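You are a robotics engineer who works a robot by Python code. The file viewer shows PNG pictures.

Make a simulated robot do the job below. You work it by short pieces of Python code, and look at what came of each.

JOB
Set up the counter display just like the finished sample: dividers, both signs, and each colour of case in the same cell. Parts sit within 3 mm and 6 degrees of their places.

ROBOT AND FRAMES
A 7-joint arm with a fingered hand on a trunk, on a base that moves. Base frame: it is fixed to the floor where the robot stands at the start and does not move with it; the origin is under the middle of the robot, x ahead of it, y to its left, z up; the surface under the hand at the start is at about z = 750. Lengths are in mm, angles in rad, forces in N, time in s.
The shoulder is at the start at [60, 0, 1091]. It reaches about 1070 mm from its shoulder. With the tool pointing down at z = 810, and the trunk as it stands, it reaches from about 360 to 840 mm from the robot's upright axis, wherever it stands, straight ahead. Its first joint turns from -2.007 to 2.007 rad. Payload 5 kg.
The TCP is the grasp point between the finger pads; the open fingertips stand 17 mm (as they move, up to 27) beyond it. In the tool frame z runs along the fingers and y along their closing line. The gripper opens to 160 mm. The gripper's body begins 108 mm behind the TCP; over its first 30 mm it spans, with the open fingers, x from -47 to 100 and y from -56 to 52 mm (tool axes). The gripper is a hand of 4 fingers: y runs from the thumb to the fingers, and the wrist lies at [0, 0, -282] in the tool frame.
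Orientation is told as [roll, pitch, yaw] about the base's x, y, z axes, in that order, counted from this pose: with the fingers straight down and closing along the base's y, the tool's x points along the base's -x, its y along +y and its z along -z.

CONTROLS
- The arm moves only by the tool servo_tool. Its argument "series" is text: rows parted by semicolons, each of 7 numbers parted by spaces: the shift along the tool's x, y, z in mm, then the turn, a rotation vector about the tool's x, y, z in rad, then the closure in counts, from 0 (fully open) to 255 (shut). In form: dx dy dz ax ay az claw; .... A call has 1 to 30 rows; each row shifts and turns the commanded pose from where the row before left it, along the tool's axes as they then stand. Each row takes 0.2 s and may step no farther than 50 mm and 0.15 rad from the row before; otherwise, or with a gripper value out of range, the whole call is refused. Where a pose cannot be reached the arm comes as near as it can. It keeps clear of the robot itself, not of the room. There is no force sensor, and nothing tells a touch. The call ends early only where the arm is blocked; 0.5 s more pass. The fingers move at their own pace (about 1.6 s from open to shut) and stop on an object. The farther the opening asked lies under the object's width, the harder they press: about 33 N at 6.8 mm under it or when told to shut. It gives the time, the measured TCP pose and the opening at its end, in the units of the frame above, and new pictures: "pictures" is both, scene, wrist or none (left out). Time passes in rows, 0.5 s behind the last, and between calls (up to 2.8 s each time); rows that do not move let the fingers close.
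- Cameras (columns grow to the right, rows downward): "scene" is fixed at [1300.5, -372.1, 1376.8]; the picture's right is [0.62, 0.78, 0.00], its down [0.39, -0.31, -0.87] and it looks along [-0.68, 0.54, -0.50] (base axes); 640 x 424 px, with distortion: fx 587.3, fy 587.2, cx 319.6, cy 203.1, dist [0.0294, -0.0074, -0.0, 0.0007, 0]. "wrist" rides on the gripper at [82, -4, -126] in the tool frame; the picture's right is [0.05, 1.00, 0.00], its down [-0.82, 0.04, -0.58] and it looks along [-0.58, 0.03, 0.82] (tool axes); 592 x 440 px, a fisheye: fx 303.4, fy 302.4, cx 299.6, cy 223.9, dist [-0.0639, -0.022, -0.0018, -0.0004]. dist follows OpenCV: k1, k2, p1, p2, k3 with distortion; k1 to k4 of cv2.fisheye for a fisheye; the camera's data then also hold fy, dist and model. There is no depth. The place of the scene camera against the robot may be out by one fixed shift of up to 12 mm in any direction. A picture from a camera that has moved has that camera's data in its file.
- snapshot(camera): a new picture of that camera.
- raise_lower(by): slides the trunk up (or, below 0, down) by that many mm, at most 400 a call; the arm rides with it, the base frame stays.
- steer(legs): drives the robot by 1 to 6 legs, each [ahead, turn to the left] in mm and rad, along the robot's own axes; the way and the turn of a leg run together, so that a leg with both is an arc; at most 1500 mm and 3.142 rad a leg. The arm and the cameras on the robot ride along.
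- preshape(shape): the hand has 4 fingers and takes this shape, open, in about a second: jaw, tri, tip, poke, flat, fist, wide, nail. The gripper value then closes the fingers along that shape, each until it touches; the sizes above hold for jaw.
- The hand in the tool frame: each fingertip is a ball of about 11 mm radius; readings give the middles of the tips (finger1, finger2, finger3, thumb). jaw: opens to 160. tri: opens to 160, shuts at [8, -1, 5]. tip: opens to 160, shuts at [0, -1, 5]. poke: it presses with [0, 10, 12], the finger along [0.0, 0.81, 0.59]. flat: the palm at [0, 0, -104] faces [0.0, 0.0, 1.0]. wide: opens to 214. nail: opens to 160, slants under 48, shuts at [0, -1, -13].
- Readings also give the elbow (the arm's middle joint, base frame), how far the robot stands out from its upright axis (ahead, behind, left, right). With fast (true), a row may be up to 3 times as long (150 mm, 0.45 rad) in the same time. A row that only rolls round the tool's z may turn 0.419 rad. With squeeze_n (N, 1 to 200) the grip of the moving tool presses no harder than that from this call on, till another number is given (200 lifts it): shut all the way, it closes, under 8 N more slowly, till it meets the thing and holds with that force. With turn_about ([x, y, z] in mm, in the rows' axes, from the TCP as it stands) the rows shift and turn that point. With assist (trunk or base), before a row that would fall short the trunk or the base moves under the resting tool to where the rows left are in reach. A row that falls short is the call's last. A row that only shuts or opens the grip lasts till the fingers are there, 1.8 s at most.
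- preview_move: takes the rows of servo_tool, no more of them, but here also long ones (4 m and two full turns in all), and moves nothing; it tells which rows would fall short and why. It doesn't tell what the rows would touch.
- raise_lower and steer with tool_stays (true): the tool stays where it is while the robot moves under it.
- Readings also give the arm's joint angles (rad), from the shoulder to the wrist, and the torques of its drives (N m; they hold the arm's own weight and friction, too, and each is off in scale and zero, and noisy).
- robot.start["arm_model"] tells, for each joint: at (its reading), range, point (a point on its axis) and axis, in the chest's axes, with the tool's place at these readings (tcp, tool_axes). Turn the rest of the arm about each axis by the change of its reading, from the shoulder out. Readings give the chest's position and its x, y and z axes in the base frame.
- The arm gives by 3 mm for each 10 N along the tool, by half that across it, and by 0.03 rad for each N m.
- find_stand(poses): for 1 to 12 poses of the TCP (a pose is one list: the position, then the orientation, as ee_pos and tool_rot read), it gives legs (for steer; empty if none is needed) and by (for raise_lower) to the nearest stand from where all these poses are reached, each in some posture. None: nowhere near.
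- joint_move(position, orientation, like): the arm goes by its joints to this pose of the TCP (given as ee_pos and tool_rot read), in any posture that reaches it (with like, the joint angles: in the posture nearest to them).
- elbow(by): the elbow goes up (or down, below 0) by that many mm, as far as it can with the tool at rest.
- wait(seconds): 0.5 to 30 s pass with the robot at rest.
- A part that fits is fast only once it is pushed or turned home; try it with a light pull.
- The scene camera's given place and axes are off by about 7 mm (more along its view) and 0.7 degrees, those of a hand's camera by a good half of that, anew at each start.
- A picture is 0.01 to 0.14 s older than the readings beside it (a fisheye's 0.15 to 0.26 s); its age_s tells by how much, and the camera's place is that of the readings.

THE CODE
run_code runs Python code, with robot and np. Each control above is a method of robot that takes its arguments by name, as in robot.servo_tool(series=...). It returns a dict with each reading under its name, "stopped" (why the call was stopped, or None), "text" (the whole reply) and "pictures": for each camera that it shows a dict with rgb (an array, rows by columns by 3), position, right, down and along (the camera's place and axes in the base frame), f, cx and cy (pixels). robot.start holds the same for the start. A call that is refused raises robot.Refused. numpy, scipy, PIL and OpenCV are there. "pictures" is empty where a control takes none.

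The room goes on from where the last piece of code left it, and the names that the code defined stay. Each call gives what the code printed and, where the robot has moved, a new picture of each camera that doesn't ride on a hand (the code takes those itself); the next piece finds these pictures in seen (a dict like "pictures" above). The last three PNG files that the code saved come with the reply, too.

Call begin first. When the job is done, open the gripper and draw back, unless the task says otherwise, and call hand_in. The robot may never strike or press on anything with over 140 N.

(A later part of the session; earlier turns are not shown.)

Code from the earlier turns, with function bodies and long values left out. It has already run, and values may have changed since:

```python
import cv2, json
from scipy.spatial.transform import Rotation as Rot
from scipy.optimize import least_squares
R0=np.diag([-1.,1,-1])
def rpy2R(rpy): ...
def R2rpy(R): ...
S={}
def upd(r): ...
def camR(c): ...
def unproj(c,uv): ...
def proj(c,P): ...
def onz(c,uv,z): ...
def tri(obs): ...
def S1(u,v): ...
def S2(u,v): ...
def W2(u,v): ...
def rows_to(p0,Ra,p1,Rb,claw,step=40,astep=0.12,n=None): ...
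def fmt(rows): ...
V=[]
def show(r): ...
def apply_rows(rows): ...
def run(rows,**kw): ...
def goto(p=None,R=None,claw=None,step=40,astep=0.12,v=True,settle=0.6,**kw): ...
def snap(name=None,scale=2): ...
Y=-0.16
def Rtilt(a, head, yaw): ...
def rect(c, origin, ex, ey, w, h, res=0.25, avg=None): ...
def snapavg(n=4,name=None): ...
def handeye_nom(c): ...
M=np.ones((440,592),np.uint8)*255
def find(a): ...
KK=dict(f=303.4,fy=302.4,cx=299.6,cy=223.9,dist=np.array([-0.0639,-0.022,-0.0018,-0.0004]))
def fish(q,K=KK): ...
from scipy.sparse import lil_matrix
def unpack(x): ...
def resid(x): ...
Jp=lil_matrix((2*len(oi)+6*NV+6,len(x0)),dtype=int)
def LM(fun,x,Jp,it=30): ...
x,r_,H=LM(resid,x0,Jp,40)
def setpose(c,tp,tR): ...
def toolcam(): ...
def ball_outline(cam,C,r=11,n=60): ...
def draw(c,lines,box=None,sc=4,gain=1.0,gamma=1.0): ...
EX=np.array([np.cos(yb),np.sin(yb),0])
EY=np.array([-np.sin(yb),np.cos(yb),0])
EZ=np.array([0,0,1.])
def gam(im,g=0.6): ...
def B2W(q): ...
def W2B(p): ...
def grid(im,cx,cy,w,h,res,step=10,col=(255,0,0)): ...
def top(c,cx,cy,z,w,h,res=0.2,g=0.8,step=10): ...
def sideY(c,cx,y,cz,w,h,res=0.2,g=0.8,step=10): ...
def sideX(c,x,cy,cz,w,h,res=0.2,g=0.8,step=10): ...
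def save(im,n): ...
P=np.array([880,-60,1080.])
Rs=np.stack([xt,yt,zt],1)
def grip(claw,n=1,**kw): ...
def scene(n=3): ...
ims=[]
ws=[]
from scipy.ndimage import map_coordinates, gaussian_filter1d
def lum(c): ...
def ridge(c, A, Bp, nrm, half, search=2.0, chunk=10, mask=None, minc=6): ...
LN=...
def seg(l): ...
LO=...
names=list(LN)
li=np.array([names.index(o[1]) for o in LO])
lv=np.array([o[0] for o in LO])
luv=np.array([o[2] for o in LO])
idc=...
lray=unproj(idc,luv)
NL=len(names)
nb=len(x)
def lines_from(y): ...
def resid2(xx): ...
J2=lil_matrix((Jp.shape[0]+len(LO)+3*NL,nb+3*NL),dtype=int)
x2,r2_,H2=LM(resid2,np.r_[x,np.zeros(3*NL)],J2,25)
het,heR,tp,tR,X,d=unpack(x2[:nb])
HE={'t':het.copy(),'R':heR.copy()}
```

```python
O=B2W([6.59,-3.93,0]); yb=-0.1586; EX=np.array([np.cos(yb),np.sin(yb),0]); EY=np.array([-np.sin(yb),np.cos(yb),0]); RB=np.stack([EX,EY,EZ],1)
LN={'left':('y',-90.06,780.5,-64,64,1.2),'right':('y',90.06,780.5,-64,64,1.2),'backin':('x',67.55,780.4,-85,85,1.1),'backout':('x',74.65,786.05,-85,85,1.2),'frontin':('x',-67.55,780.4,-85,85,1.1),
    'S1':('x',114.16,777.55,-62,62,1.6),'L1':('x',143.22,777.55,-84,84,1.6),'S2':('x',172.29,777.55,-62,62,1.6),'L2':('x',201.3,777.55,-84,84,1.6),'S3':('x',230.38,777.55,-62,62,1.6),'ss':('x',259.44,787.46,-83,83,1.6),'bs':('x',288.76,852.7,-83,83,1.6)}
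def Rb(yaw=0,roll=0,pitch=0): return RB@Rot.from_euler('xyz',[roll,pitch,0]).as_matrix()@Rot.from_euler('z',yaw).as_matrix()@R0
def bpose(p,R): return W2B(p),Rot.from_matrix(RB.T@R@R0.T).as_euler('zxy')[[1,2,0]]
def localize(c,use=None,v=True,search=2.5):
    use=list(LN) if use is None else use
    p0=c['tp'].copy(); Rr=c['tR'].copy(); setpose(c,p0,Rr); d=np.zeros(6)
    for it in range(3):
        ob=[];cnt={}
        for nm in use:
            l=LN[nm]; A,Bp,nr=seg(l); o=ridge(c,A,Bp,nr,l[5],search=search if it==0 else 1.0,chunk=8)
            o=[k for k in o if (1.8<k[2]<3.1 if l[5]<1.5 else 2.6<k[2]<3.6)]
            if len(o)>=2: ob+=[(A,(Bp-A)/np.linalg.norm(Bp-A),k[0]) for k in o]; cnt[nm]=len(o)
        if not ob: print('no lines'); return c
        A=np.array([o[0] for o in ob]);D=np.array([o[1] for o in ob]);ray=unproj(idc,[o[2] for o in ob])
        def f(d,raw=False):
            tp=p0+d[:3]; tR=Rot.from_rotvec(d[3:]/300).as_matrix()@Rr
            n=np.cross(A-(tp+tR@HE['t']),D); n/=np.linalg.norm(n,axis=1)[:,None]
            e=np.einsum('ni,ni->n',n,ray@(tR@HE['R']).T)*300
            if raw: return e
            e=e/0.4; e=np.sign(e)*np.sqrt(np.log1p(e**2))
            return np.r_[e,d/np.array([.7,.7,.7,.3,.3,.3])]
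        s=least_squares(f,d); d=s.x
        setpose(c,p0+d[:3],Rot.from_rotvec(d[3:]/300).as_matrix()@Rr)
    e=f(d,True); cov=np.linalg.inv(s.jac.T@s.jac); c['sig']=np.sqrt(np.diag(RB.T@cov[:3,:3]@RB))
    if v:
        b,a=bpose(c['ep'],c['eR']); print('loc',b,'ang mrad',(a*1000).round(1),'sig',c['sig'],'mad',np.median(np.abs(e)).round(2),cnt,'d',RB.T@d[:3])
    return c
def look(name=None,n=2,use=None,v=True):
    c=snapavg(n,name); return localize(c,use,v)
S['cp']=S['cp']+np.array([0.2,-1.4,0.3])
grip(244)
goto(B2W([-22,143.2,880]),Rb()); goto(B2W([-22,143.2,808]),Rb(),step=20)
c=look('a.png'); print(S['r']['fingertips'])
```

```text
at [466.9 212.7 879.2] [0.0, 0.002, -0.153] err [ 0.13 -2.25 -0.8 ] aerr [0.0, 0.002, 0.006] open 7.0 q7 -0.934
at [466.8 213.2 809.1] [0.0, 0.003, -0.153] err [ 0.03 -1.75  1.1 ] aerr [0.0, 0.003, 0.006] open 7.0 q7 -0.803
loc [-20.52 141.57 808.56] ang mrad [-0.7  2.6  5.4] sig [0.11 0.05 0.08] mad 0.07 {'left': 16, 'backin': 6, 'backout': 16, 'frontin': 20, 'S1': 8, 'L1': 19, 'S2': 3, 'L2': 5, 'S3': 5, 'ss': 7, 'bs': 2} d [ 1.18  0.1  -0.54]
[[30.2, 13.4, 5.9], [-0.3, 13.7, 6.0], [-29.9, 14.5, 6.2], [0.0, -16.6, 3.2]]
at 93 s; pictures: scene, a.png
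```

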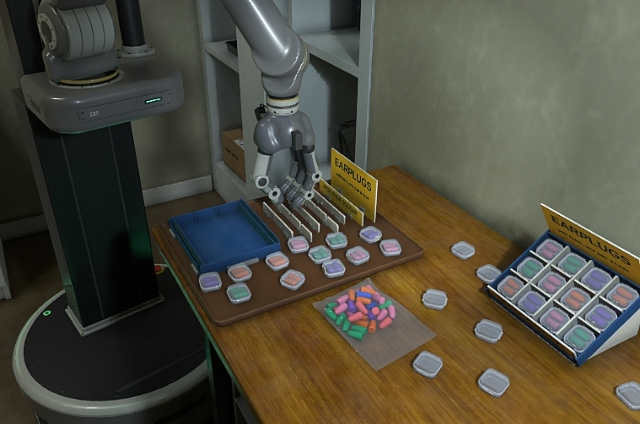

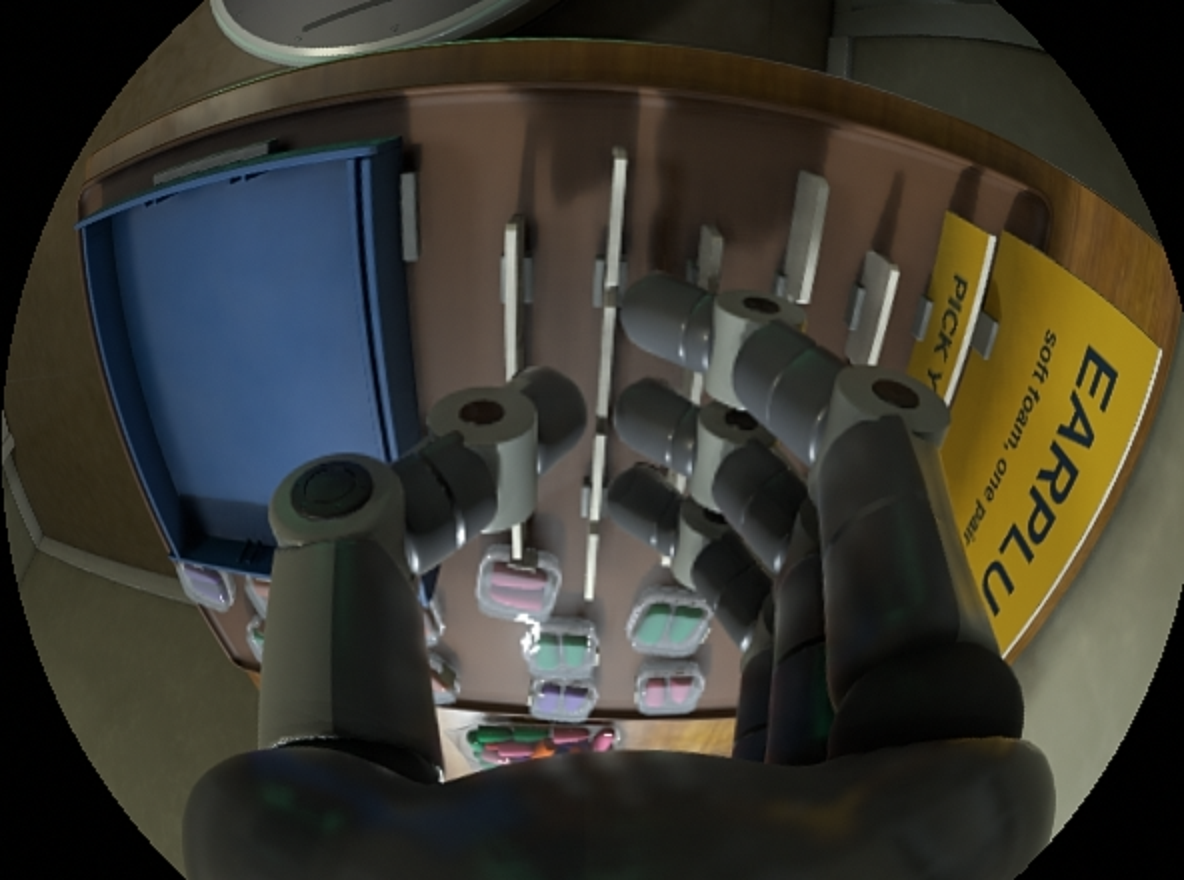

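```python
def servo(b,R,tol=(0.5,0.3,0.4),atol=0.003,it=6,use=None,v=True,gain=1.0,c=None):
    tgt=B2W(b)
    for k in range(it+1):
        if c is None: c=look(None,1,use,False)
        e=tgt-c['ep']; ae=Rot.from_matrix(R@c['eR'].T).as_rotvec(); eb=RB.T@e
        if v: print('  servo err',eb,'mrad',(RB.T@ae*1000).round(1),'sig',c.get('sig'))
        if ((np.abs(eb)<=tol).all() and np.abs(ae).max()<=atol) or k==it: break
        if np.linalg.norm(e)>8: print('large error, stop'); break
        goto(S['cp']+gain*e,Rot.from_rotvec(gain*ae).as_matrix()@S['cR'],v=False,settle=0.8); c=None
    return c
c=servo([-22,143.22,808],Rb())
c=look(None,4)
tips=np.array([[30,14,6.2],[0,14,6.2],[-30,14,6.2],[0,-16.4,3.7]])
L=[(ball_outline(toolcam(),t,r),(0,255,0)) for t,r in zip(tips,[10.5,10.5,10.5,12.5])]+[(proj(toolcam(),[[xx_,0,6.2] for xx_ in np.linspace(-50,50,20)]),(255,0,0))]
save(draw(c,L,(230,120,380,290),6,gamma=0.6),'a.png')
```

```text
servo err [-1.49  1.65 -0.56] mrad [ 0.7 -2.6 -5.4] sig [0.11 0.05 0.07]
  servo err [ 1.1  -0.25 -0.24] mrad [ 1.6 -1.8  3.5] sig [0.11 0.05 0.08]
  servo err [-0.19  0.03  0.23] mrad [-0.6  5.3 -3.5] sig [0.11 0.05 0.08]
  servo err [-0.24  0.05  0.24] mrad [-0.6  5.3 -3.3] sig [0.11 0.05 0.07]
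  servo err [ 0.51 -0.59  0.43] mrad [-4.6 -1.8  4.8] sig [0.12 0.05 0.09]
  servo err [-0.04  0.8  -0.41] mrad [ 3.2 -5.9 -3.5] sig [0.12 0.05 0.09]
  servo err [ 0.31 -0.82  0.06] mrad [0.7 1.4 2. ] sig [0.12 0.05 0.07]
loc [-22.31 144.04 807.93] ang mrad [-0.7 -1.4 -2. ] sig [0.11 0.05 0.07] mad 0.06 {'left': 16, 'right': 2, 'backin': 4, 'backout': 14, 'frontin': 21, 'S1': 8, 'L1': 18, 'S2': 4, 'L2': 5, 'S3': 4, 'ss': 7, 'bs': 3} d [0.29 0.07 1.03]
at 101 s; pictures: scene, a.png
```

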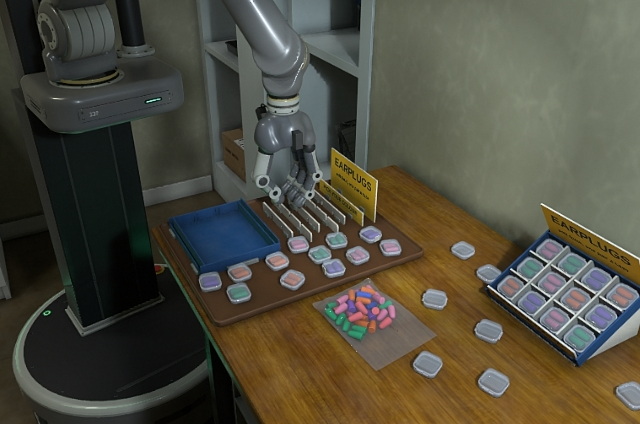

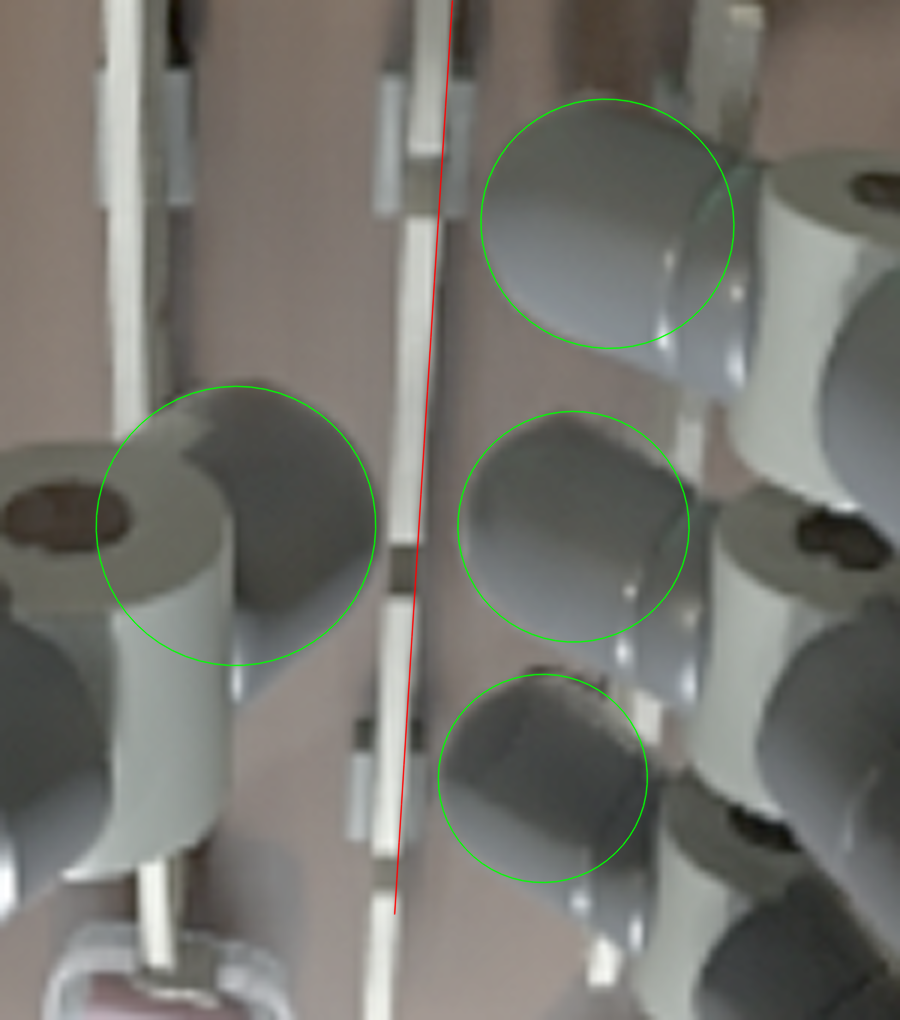

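```python
BOX=['left','right','backin','backout','frontin']
def offs(c,names,search=2.5):
    out={}
    for nm in names:
        l=LN[nm]; A,Bp,nr=seg(l); o=[k for k in ridge(c,A,Bp,nr,l[5],search=search,chunk=8) if 2.6<k[2]<3.6]
        out[nm]=[(int(k[4]+l[3]),round(float(k[1]),1)) for k in o]
    return out
r=grip(246); print(r['opening'],r['fingertips'])
goto(S['cp']+[0,0,-16],step=8,v=False)
c=servo([-22,143.22,792],Rb(),gain=0.6,atol=0.005,it=3)
goto(S['cp']+[0,0,-4.5],step=3,v=False)
c=look(None,2,BOX+['ss','S3','L2']); print(offs(c,['S1','L1','S2'])); print(S['r']['fingertips'],S['r']['opening'])
save(draw(c,[],(200,60,420,330),4,gamma=0.6),'a.png')
```

```text
6.1 [[30.2, 13.4, 5.9], [-0.3, 13.5, 6.0], [-29.9, 14.5, 6.2], [-0.4, -15.4, 3.4]]
  servo err [0.55 0.11 0.08] mrad [1.1 1.9 2.7] sig [0.11 0.04 0.07]
  servo err [0.54 0.1  0.06] mrad [1.  2.  2.6] sig [0.11 0.04 0.07]
  servo err [-0.05 -0.86  0.22] mrad [1.  1.8 2.9] sig [0.11 0.04 0.07]
  servo err [-0.06 -0.88  0.2 ] mrad [1.  1.8 2.9] sig [0.11 0.04 0.07]
loc [-21.62 143.58 787.33] ang mrad [-0.4 -1.8 -3.2] sig [0.13 0.07 0.08] mad 0.05 {'left': 13, 'right': 3, 'backin': 3, 'backout': 10, 'frontin': 3, 'ss': 10, 'S3': 5, 'L2': 4} d [0.31 0.01 0.23]
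{'S1': [(-33, -0.0), (-24, -0.2), (24, -0.1), (33, -0.3), (41, -0.1), (49, -0.1), (57, -0.3)], 'L1': [(-79, 0.0), (-71, -0.0), (-63, -0.0), (-54, -0.1), (-46, -0.2), (-37, 0.0), (-29, -0.0), (-21, -0.0), (-12, -0.1), (-4, -0.1), (12, -0.1), (20, -0.1), (29, 0.1), (37, -0.1), (46, -0.0), (54, 0.0), (62, -0.4), (71, -0.2), (79, -0.0)], 'S2': [(-57, 0.2), (49, -0.1), (57, -0.1)]}
[[30.2, 13.4, 5.9], [-0.3, 13.5, 6.0], [-29.9, 14.5, 6.2], [-0.4, -15.4, 3.4]] 6.1
at 108 s; pictures: scene, a.png
```

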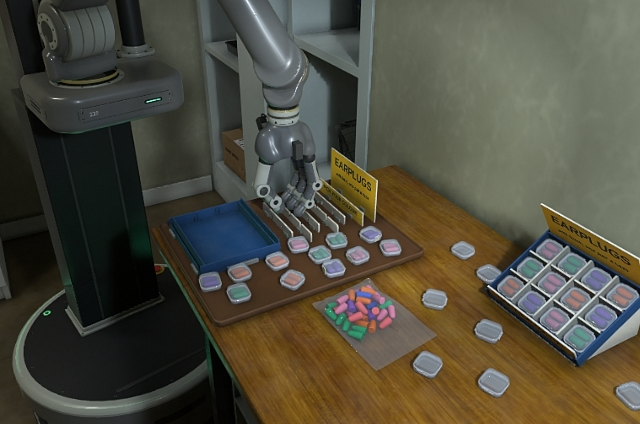

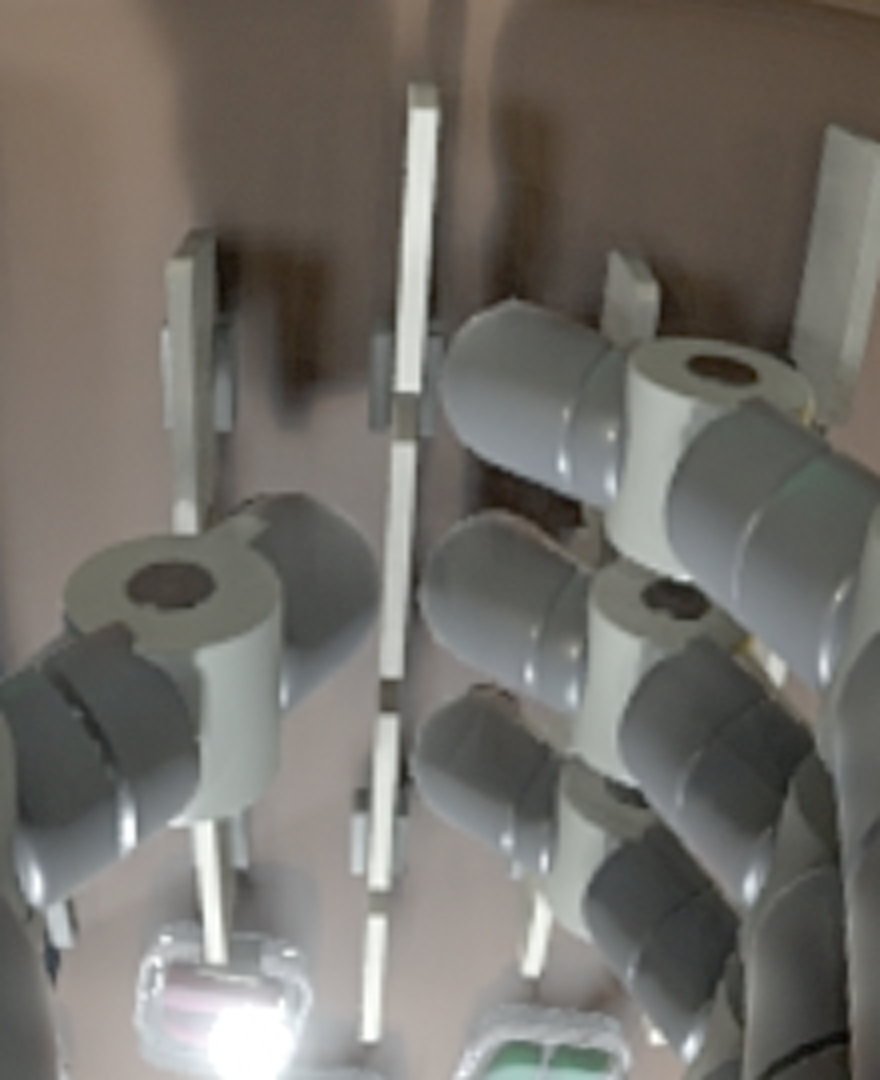

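```python
def med(d): return {k:(round(float(np.median([x[1] for x in v])),2) if v else None) for k,v in d.items()}
for k in range(4):
    goto(S['cp']+[0,0,-1.1]-(EY*0.3 if k==0 else 0),step=3,v=False)
    c=look(None,2,BOX+['ss','S3','L2'],v=False); m=med(offs(c,['S1','L1','S2']))
    print(W2B(c['ep']),'cmd',W2B(S['cp']),m,S['r']['fingertips'],S['r']['opening'])
    if any(v is not None and abs(v)>0.6 for v in m.values()): break
save(draw(c,[],(200,60,420,330),4,gamma=0.6),'a.png')
```

```text
[-21.59 143.69 786.18] cmd [-21.73 144.2  786.31] {'S1': -0.2, 'L1': -0.1, 'S2': 0.4} [[30.2, 13.4, 5.9], [-0.3, 13.5, 6.0], [-29.9, 14.5, 6.2], [-0.4, -15.4, 3.4]] 6.1
[-21.54 143.81 785.07] cmd [-21.73 144.2  785.21] {'S1': -0.1, 'L1': -0.1, 'S2': 1.95} [[30.2, 13.4, 5.9], [-0.3, 13.5, 6.0], [-29.9, 14.5, 6.2], [-0.4, -15.4, 3.4]] 6.1
at 110 s; pictures: scene, a.png
```

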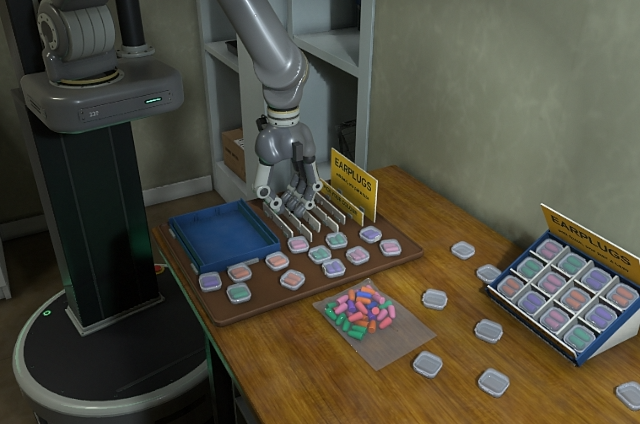

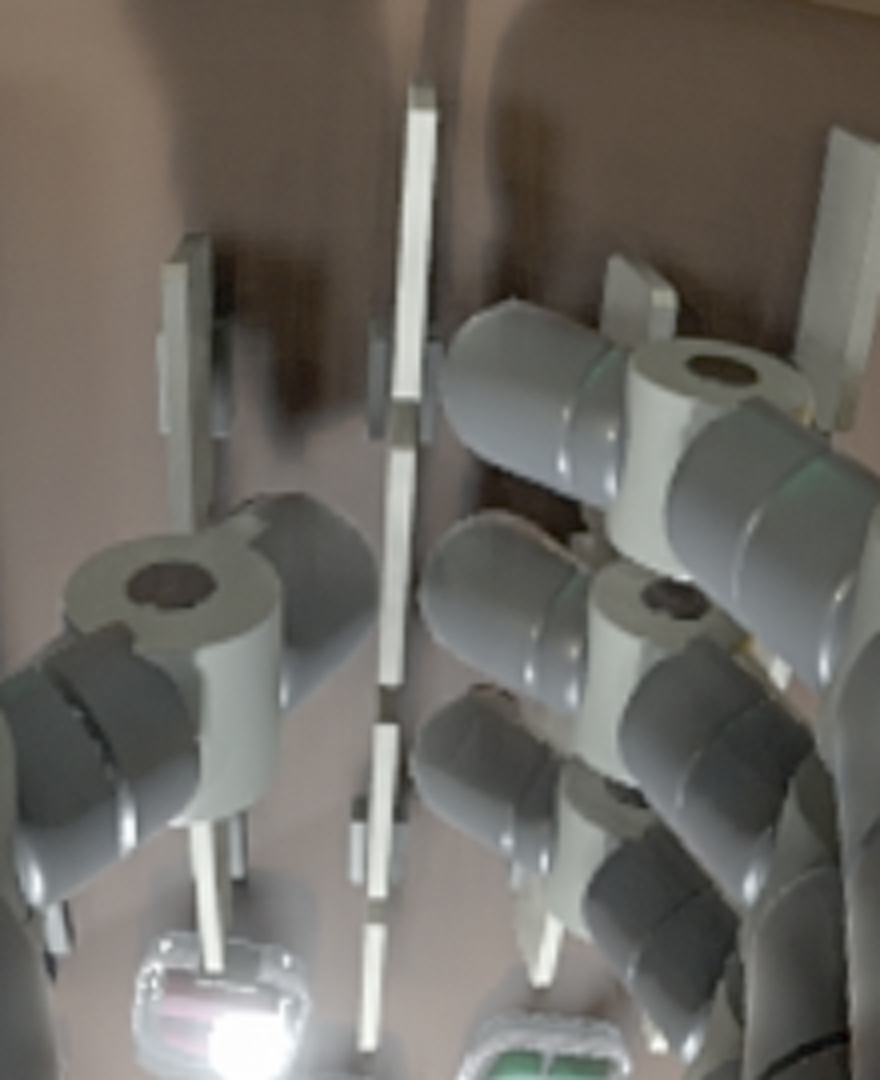

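```python
for dd in (-EY*1.2+[0,0,-0.5],np.array([0,0,-1.0])):
    goto(S['cp']+dd,step=3,v=False)
    c=look(None,2,BOX+['ss','S3','L2'],v=False); m=med(offs(c,['S1','L1','S2'],4.5))
    print(W2B(c['ep']),'cmd',W2B(S['cp']),m,S['r']['fingertips'],S['r']['opening'])
save(draw(c,[],(200,60,420,330),4,gamma=0.6),'a.png')
```

```text
[-21.67 141.71 783.9 ] cmd [-21.73 143.   784.71] {'S1': -2.45, 'L1': -0.4, 'S2': 1.2} [[30.2, 13.4, 5.9], [-0.3, 13.5, 6.0], [-29.9, 14.5, 6.2], [-0.4, -15.4, 3.4]] 6.6
[-21.59 142.02 783.03] cmd [-21.73 143.   783.71] {'S1': -2.5, 'L1': -0.15, 'S2': 2.3} [[30.2, 13.4, 5.9], [-0.3, 13.5, 6.0], [-29.9, 14.5, 6.2], [-0.4, -15.4, 3.4]] 5.3
at 112 s; pictures: scene, a.png
```

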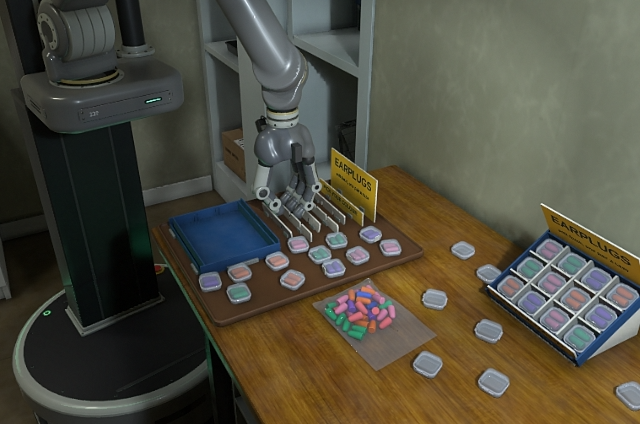

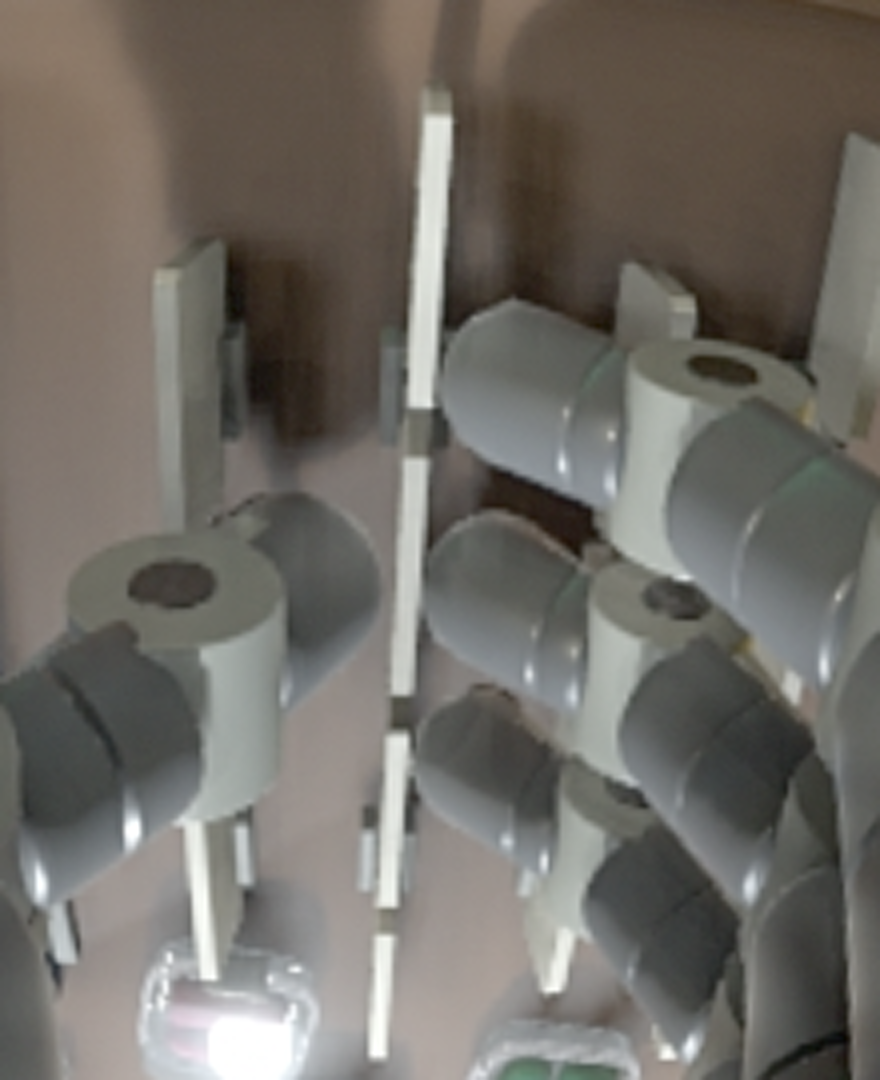

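```python
r=grip(255,squeeze_n=12); print(r['opening'],r['fingertips'])
c=look(None,2,BOX+['ss','S3','L2']); print(med(offs(c,['S1','L1','S2'],4.5)))
i1=draw(c,[],(220,60,380,340),4,gamma=0.6)
goto(S['cp']+[0,0,4],step=2); 
c=look(None,2,BOX+['ss','S3','L2']); print(S['r']['opening'],S['r']['fingertips'])
save(np.hstack([i1,draw(c,[],(220,60,380,340),4,gamma=0.6)]),'a.png')
```

```text
0.0 [[29.7, 10.0, 6.8], [0.1, 10.8, 5.8], [-29.8, 10.4, 5.6], [-0.2, -11.2, 4.1]]
loc [-21.63 142.15 782.66] ang mrad [-0.1 -2.  -3.4] sig [0.12 0.07 0.09] mad 0.03 {'left': 13, 'backout': 9, 'frontin': 2, 'ss': 11, 'S3': 3, 'L2': 4} d [-0.44 -0.01 -0.74]
{'S1': -2.3, 'L1': -0.7, 'S2': 2.2}
at [467.6 213.6 786.8] [0.0, -0.002, -0.162] err [ 0.59 -1.11 -0.91] aerr [-0.002, -0.004, -0.001] open 0.0 q7 -0.75
loc [-20.73 142.17 787.06] ang mrad [-0.3 -1.7 -3.3] sig [0.13 0.07 0.08] mad 0.03 {'left': 13, 'right': 2, 'backin': 2, 'backout': 10, 'frontin': 5, 'ss': 10, 'S3': 3, 'L2': 4} d [0.24 0.17 0.26]
0.0 [[29.7, 10.0, 6.8], [0.1, 10.8, 5.8], [-29.8, 10.4, 5.6], [-0.2, -11.2, 4.1]]
at 115 s; pictures: scene, a.png
```

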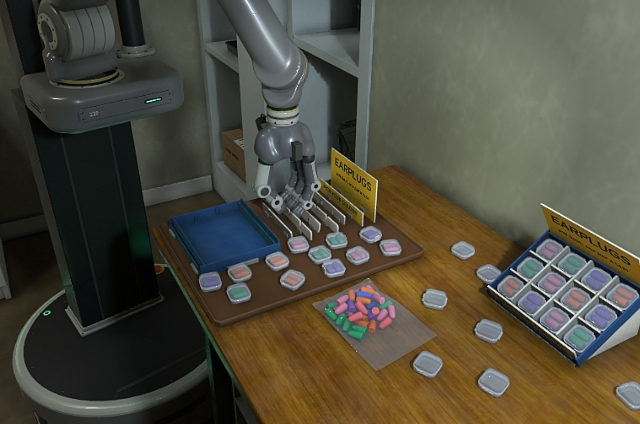

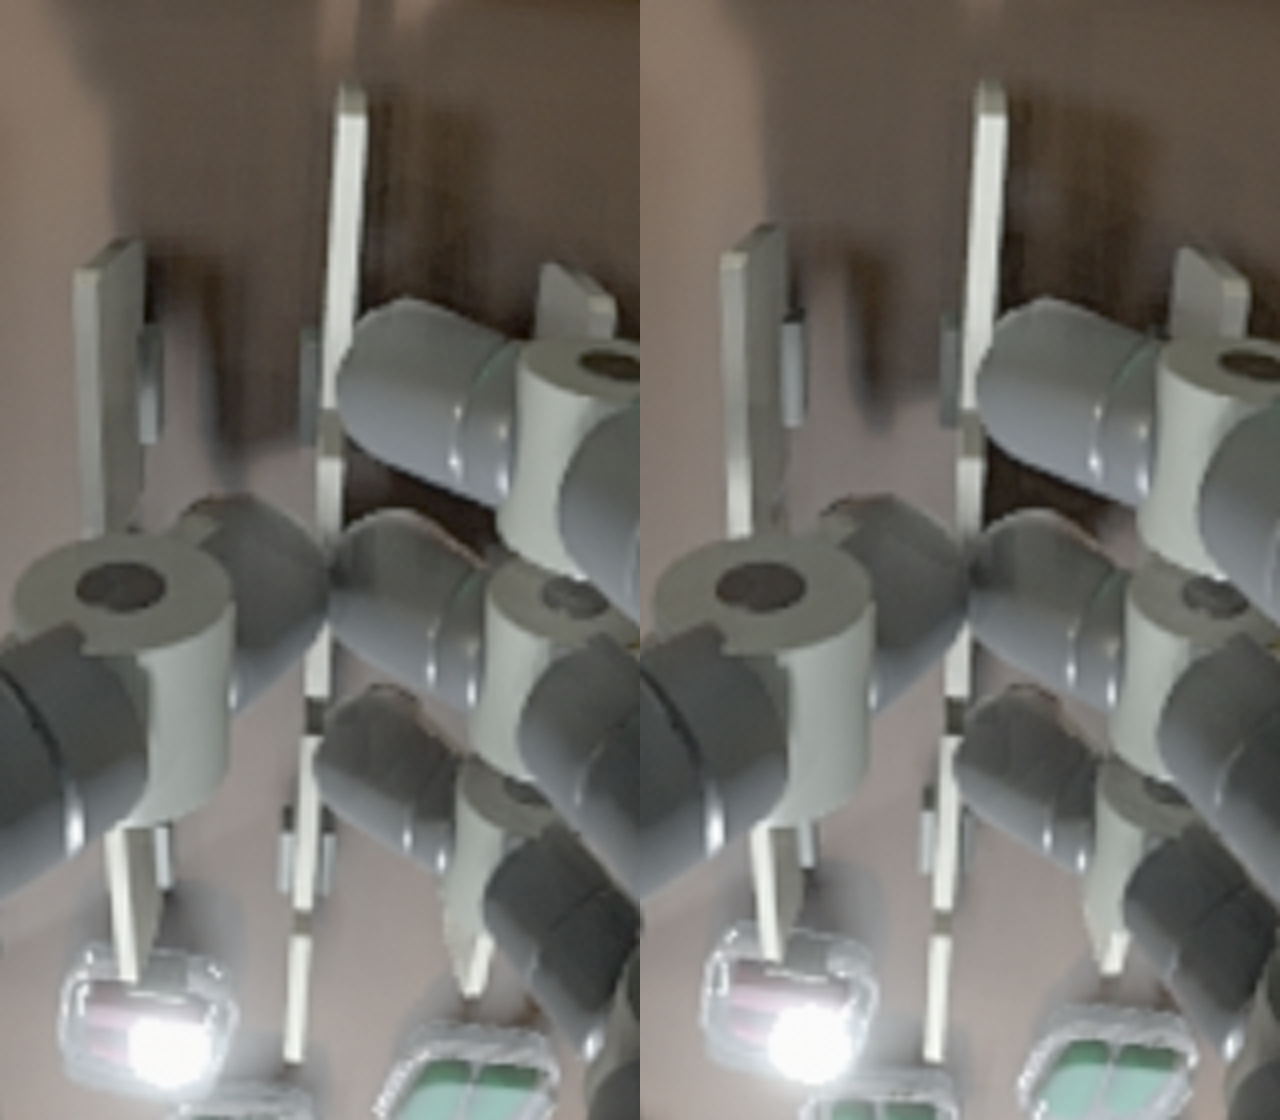

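```python
cg=V[-2]
goto(S['cp']+[0,0,10],step=4,v=False,settle=0); goto(S['cp']+[0,0,25],step=10)
c=look('a.png',3,BOX+['ss','S3','L2'])
def incam(c):
    t=toolcam(); t['rgb']=c['rgb']; return t
def held_line(c,zt,xs,half=1.6,search=3,y0=0):
    t=incam(c); out=[]
    for a,b in xs:
        for k in ridge(t,[a,y0,zt],[b,y0,zt],np.array([0,1.,0]),half,search=search,chunk=6):
            if 2.5<k[2]<3.8: out.append((a+k[4],k[1]+y0))
    out=np.array(out); pf=np.polyfit(out[:,0],out[:,1],1)
    res=out[:,1]-np.polyval(pf,out[:,0]); ok=np.abs(res)<0.4
    if ok.sum()>3: pf=np.polyfit(out[ok,0],out[ok,1],1)
    return pf,out
XSL=[(-106,-72),(-62,-48),(40,63)]
for cc in (cg,c):
    pf,o=held_line(cc,5.1,XSL); print('slope mrad',pf[0]*1000,'y0',pf[1],len(o))
def toolrect(c,cx,cy,z,w,h,res=0.15,g=0.7):
    return grid(gam(rect(incam(c),[cx,cy,z],[1,0,0],[0,-1,0],w,h,res),g),cx,-cy,w,h,res,10,(0,255,255))
save(np.vstack([toolrect(cg,-20,0,5.1,200,40),toolrect(c,-20,0,5.1,200,40)]),'b.png')
```

```text
at [466.  213.4 821. ] [-0.001, -0.001, -0.158] err [-1.01 -1.31 -1.7 ] aerr [-0.003, -0.002, 0.003] open 0.0 q7 -0.812
loc [-22.13 141.43 821.4 ] ang mrad [-0.4 -1.2 -0.4] sig [0.14 0.08 0.09] mad 0.09 {'left': 16, 'right': 2, 'backin': 6, 'backout': 15, 'frontin': 13, 'ss': 8, 'S3': 5, 'L2': 5} d [ 0.39 -0.12  0.4 ]
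slope mrad -1.436089091247167 y0 0.37498306977420215 10
slope mrad -1.182693476695418 y0 0.4272370677372863 9
at 118 s; pictures: scene, a.png, b.png
```

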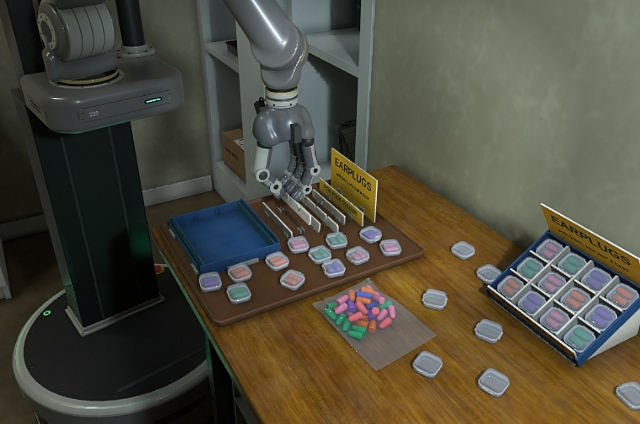

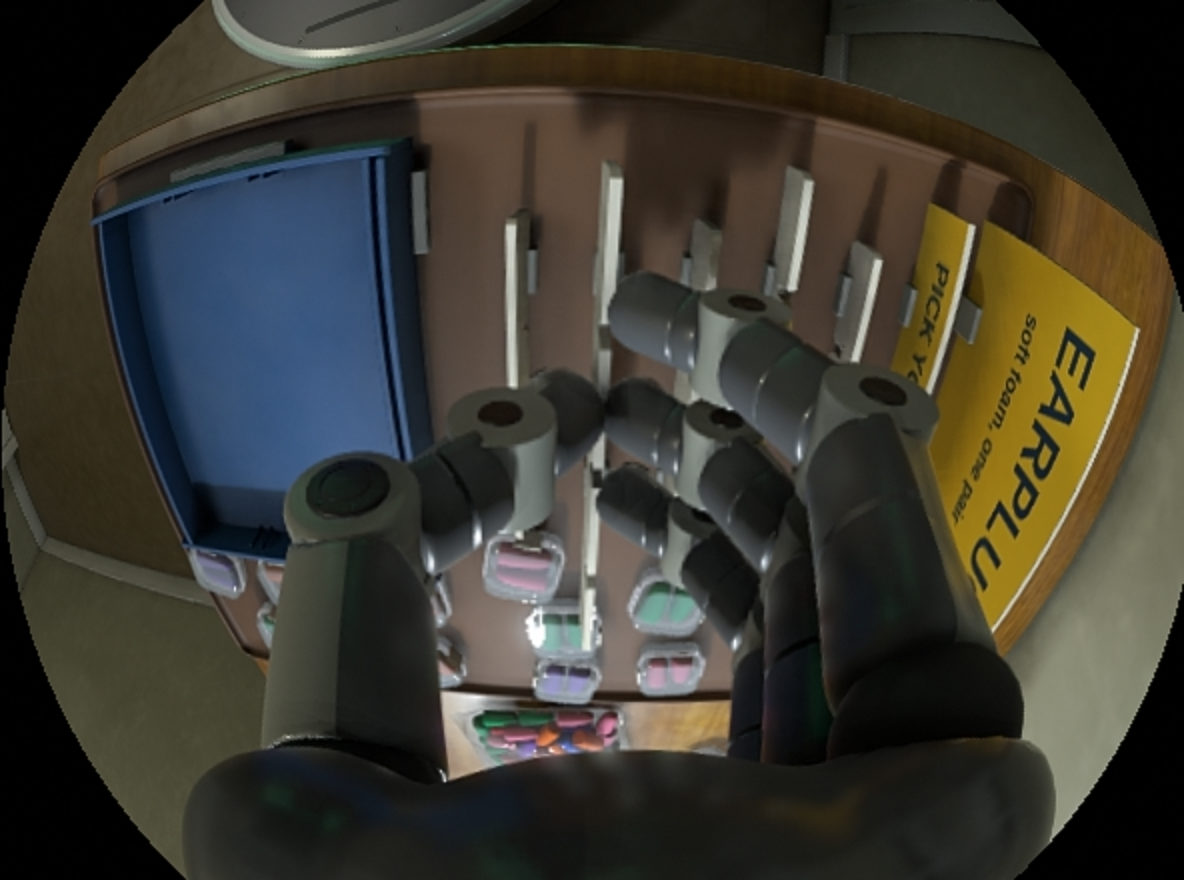

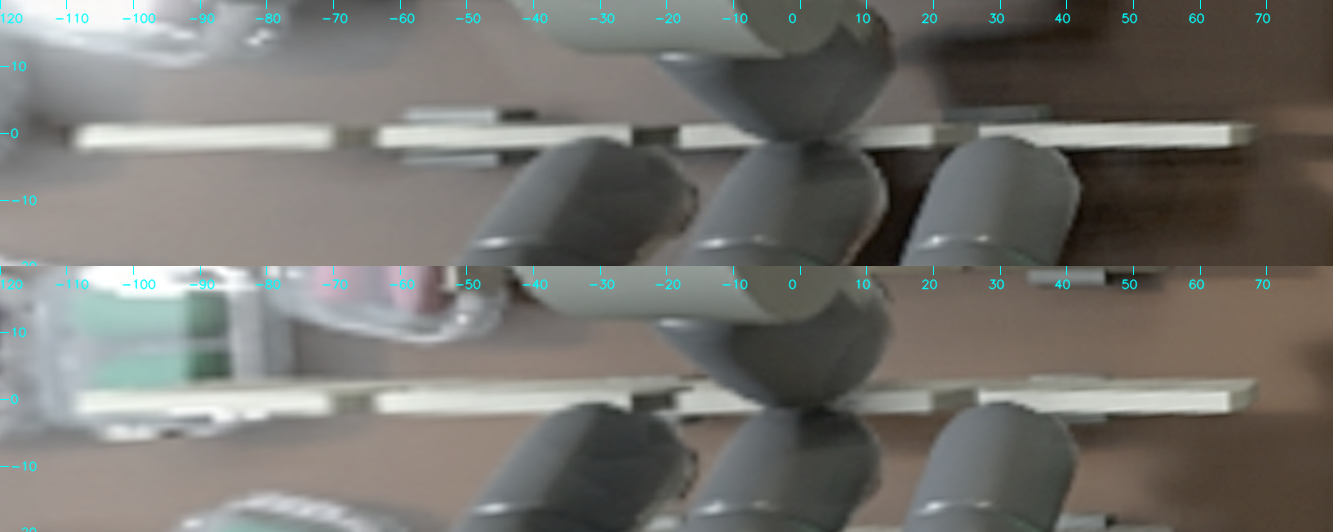

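```python
def part_target(T,Rpt,b,yaw=0):
    # T: part top-centre in tool; Rpt: part axes in tool (x long, y, z down); returns tcp (box coords) and R
    R=Rb(yaw)@Rpt.T
    return W2B(B2W(b)-R@np.array(T)),R
def mkRpt(slope,roll,pitch=0):
    xx_=np.array([1,slope,pitch]); xx_/=np.linalg.norm(xx_); zz=np.array([0,-np.sin(roll),np.cos(roll)]); zz-=xx_*(zz@xx_); zz/=np.linalg.norm(zz)
    return np.stack([xx_,np.cross(zz,xx_),zz],1)
T=[-21.9,0.42,5.1]; Rpt=mkRpt(-0.0012,0.087)
b,R=part_target(T,Rpt,[0,-22.4,830]); print(b,bpose(B2W(b),R)[1])
goto(B2W([-22,143,838]),v=False,settle=0)
goto(B2W(b),R,step=20)
b,R=part_target(T,Rpt,[0,-22.4,808])
goto(B2W(b),R,step=10)
c=look('a.png',4,BOX)
save(np.vstack([sideX(c,87,0,768,150,40,0.12,0.5,5),top(c,-88,0,774,150,150,0.12,0.5,5)[:,:1250][375:875]]),'b.png')
print(held_line(c,5.1,XSL)[0])
```

```text
[-21.9  -23.24 835.05] [ 0.09 -0.   -0.  ]
at [441.9  49.2 835.1] [0.083, -0.002, -0.155] err [ 1.32 -1.39  0.05] aerr [-0.004, -0.001, 0.005] open 0.0 q7 -1.316
at [440.4  48.8 813.9] [0.083, -0.002, -0.155] err [-0.18 -1.79  0.85] aerr [-0.004, -0.001, 0.005] open 0.0 q7 -1.26
loc [-21.7  -24.34 813.15] ang mrad [83.  -2.   2.8] sig [0.08 0.09 0.14] mad 0.1 {'left': 15, 'right': 4, 'backin': 7, 'backout': 6, 'frontin': 10} d [ 0.1   0.69 -0.75]
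[-0.    0.26]
at 123 s; pictures: scene, a.png, b.png
```

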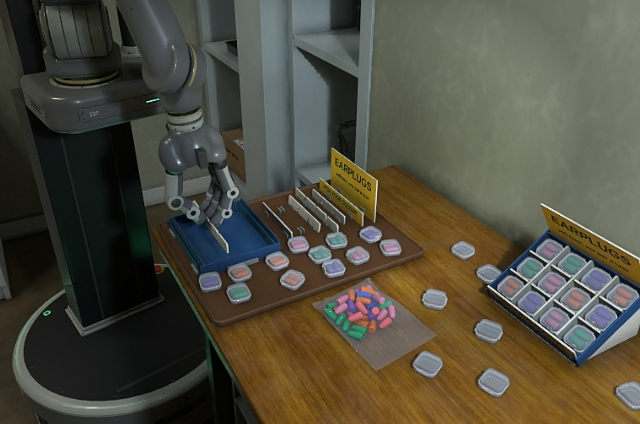

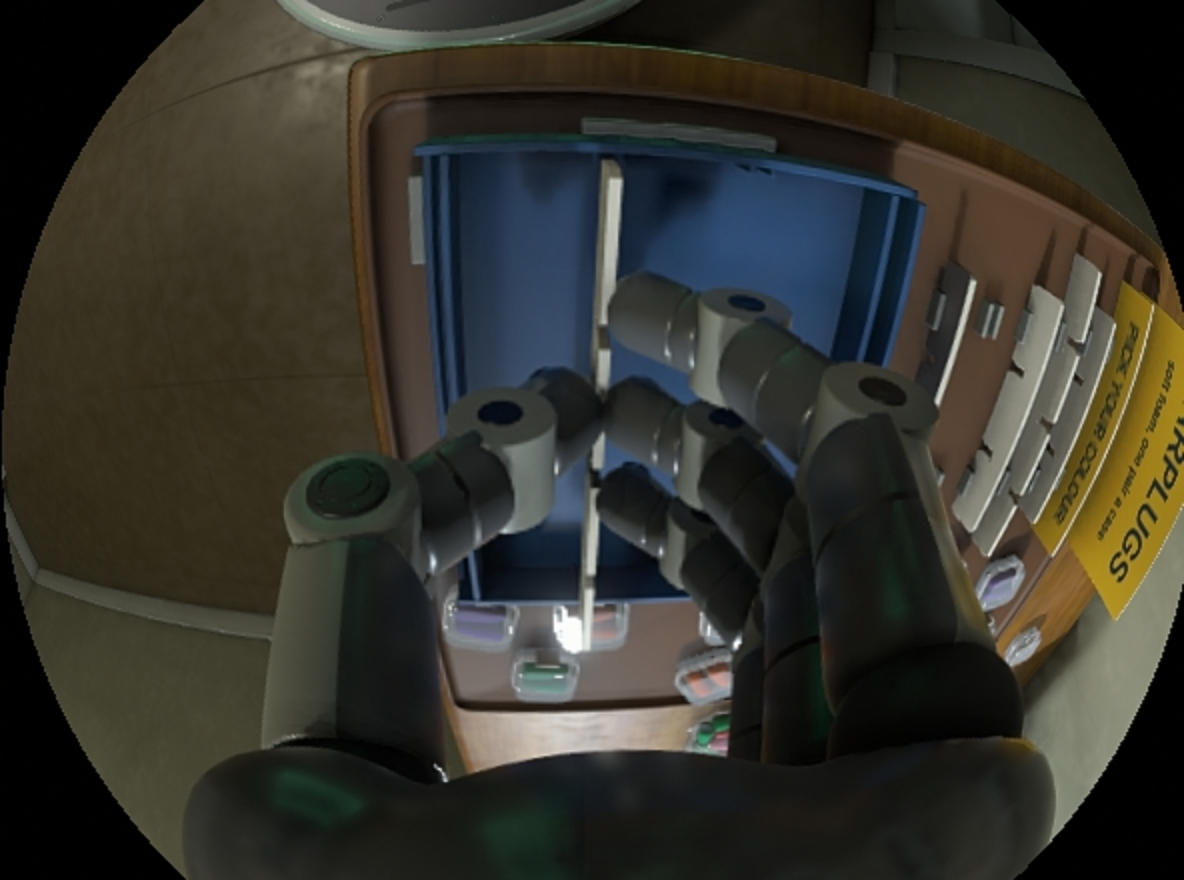

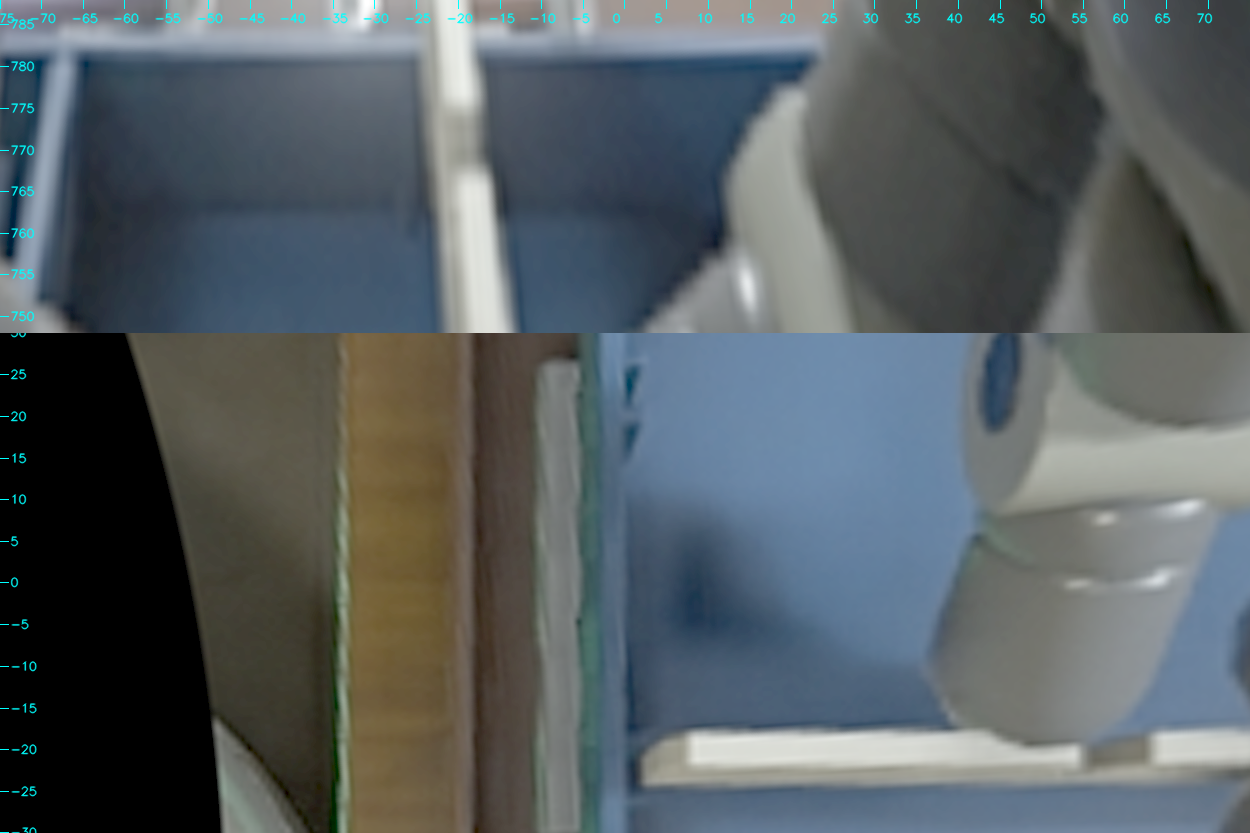

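```python
T=[-21.9,0.3,5.1]
def part_pose(c,T,Rpt):
    p=W2B(c['ep']+c['eR']@np.array(T)); R=RB.T@c['eR']@Rpt
    return p,R
def rep(c,T,Rpt,L=86.6):
    p,R=part_pose(c,T,Rpt); bt=p+20*R[:,2]
    print('part top',p,'bottom ends',bt+L*R[:,0],bt-L*R[:,0])
b,R=part_target(T,Rpt,[0,-22.5,803])
c=servo(b,R,tol=(0.5,0.4,0.8),gain=0.7,atol=0.004,it=4,use=BOX); rep(c,T,Rpt)
goto(S['cp']+[0,0,-6],step=3,v=False)
b,R=part_target(T,Rpt,[0,-22.5,797])
c=servo(b,R,tol=(0.5,0.4,0.8),gain=0.6,atol=0.004,it=3,use=BOX); rep(c,T,Rpt)
save(np.vstack([toolrect(c,-20,0,5.1,200,40),toolrect(c,-20,0,25,200,40)]),'b.png')
```

```text
servo err [-0.2   1.13 -5.1 ] mrad [ 4.   2.3 -4. ] sig [0.08 0.09 0.14]
  servo err [-0.38  0.41 -1.6 ] mrad [-2.  -4.7 -4.5] sig [0.07 0.09 0.14]
  servo err [-0.57  0.33 -0.57] mrad [4.  1.4 5.9] sig [0.07 0.08 0.14]
  servo err [-0.6   0.22  0.58] mrad [-5.1  7.9 -3.2] sig [0.07 0.08 0.14]
  servo err [ 0.28 -0.21 -0.26] mrad [-3.7 -5.2 -4.6] sig [0.08 0.09 0.14]
part top [ -0.31 -22.17 803.14] bottom ends [-87.01 -22.49 783.6 ] [ 86.19 -21.69 782.7 ]
  servo err [0.46 0.2  0.07] mrad [-3.2 -3.9 -5.3] sig [0.07 0.08 0.13]
  servo err [ 0.02 -0.29  0.09] mrad [-2.  -5.5  5.4] sig [0.07 0.07 0.13]
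  servo err [-0.2  -0.09  0.32] mrad [ 1.3 -1.9 -2.5] sig [0.07 0.07 0.13]
part top [  0.19 -22.36 796.64] bottom ends [-86.45 -22.6  776.8 ] [ 86.75 -22.18 776.47]
at 132 s; pictures: scene, b.png
```

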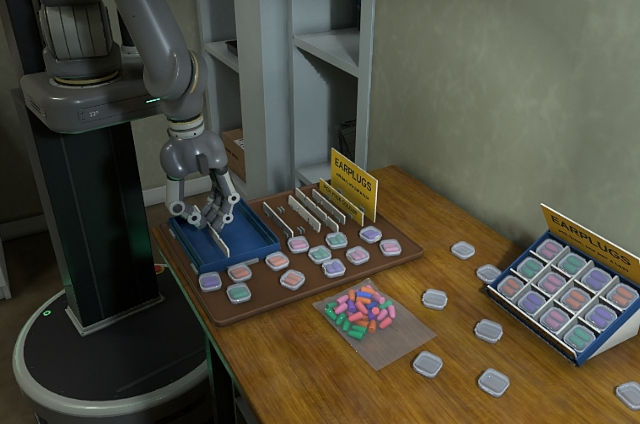

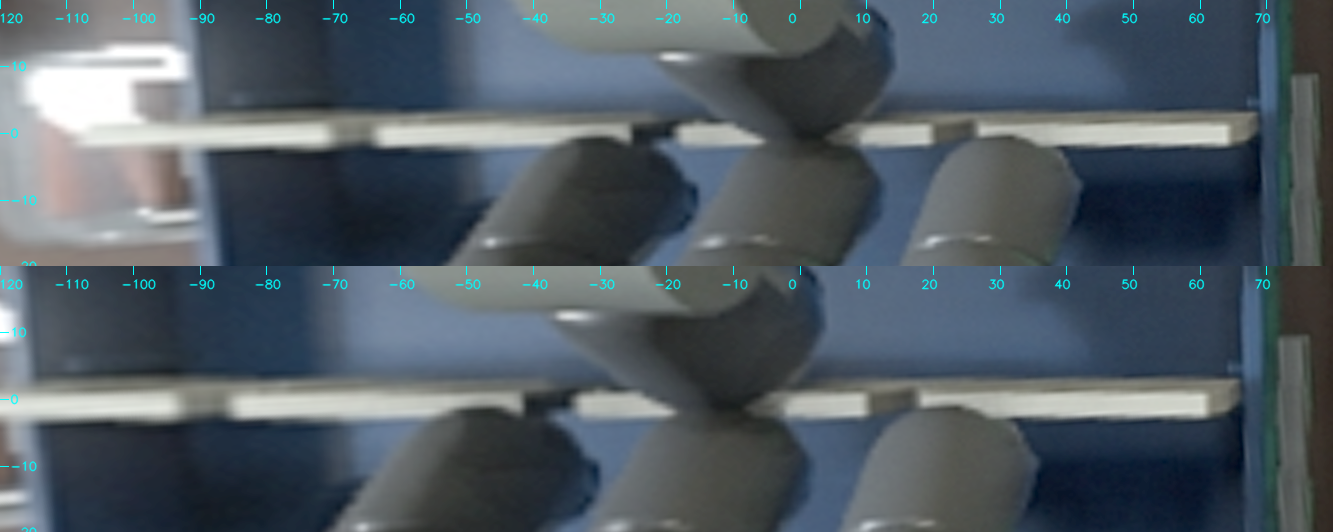

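```python
ims=[]
for dz in (4,4,4,3):
    goto(S['cp']+[0,0,-dz],step=2,v=False)
    c=look(None,2,BOX,v=False); rep(c,T,Rpt); pf=held_line(c,5.1,XSL)[0]; print('   held',pf*[1000,1],'cmd-act',RB.T@(S['cp']-c['ep']))
    ims.append(toolrect(c,-20,0,5.1,200,30))
    if abs(pf[0])>0.008: break
save(np.vstack(ims),'b.png')
```

```text
part top [  0.12 -22.78 792.73] bottom ends [-86.49 -23.01 772.76] [ 86.71 -22.6  772.69]
   held [-0.13  0.24] cmd-act [-1.06  1.71  0.67]
part top [  0.15 -22.31 788.41] bottom ends [-86.49 -22.54 768.6 ] [ 86.71 -22.13 768.23]
   held [1.67 0.14] cmd-act [-1.1   1.23  0.94]
part top [ -0.35 -21.94 784.4 ] bottom ends [-86.99 -22.19 764.59] [ 86.21 -21.75 764.22]
   held [1.68 0.13] cmd-act [-0.6   0.87  0.95]
part top [  0.63 -22.43 781.75] bottom ends [-85.98 -22.69 761.79] [ 87.22 -22.22 761.71]
   held [1.65 0.13] cmd-act [-1.57  1.36  0.64]
at 138 s; pictures: scene, b.png
```

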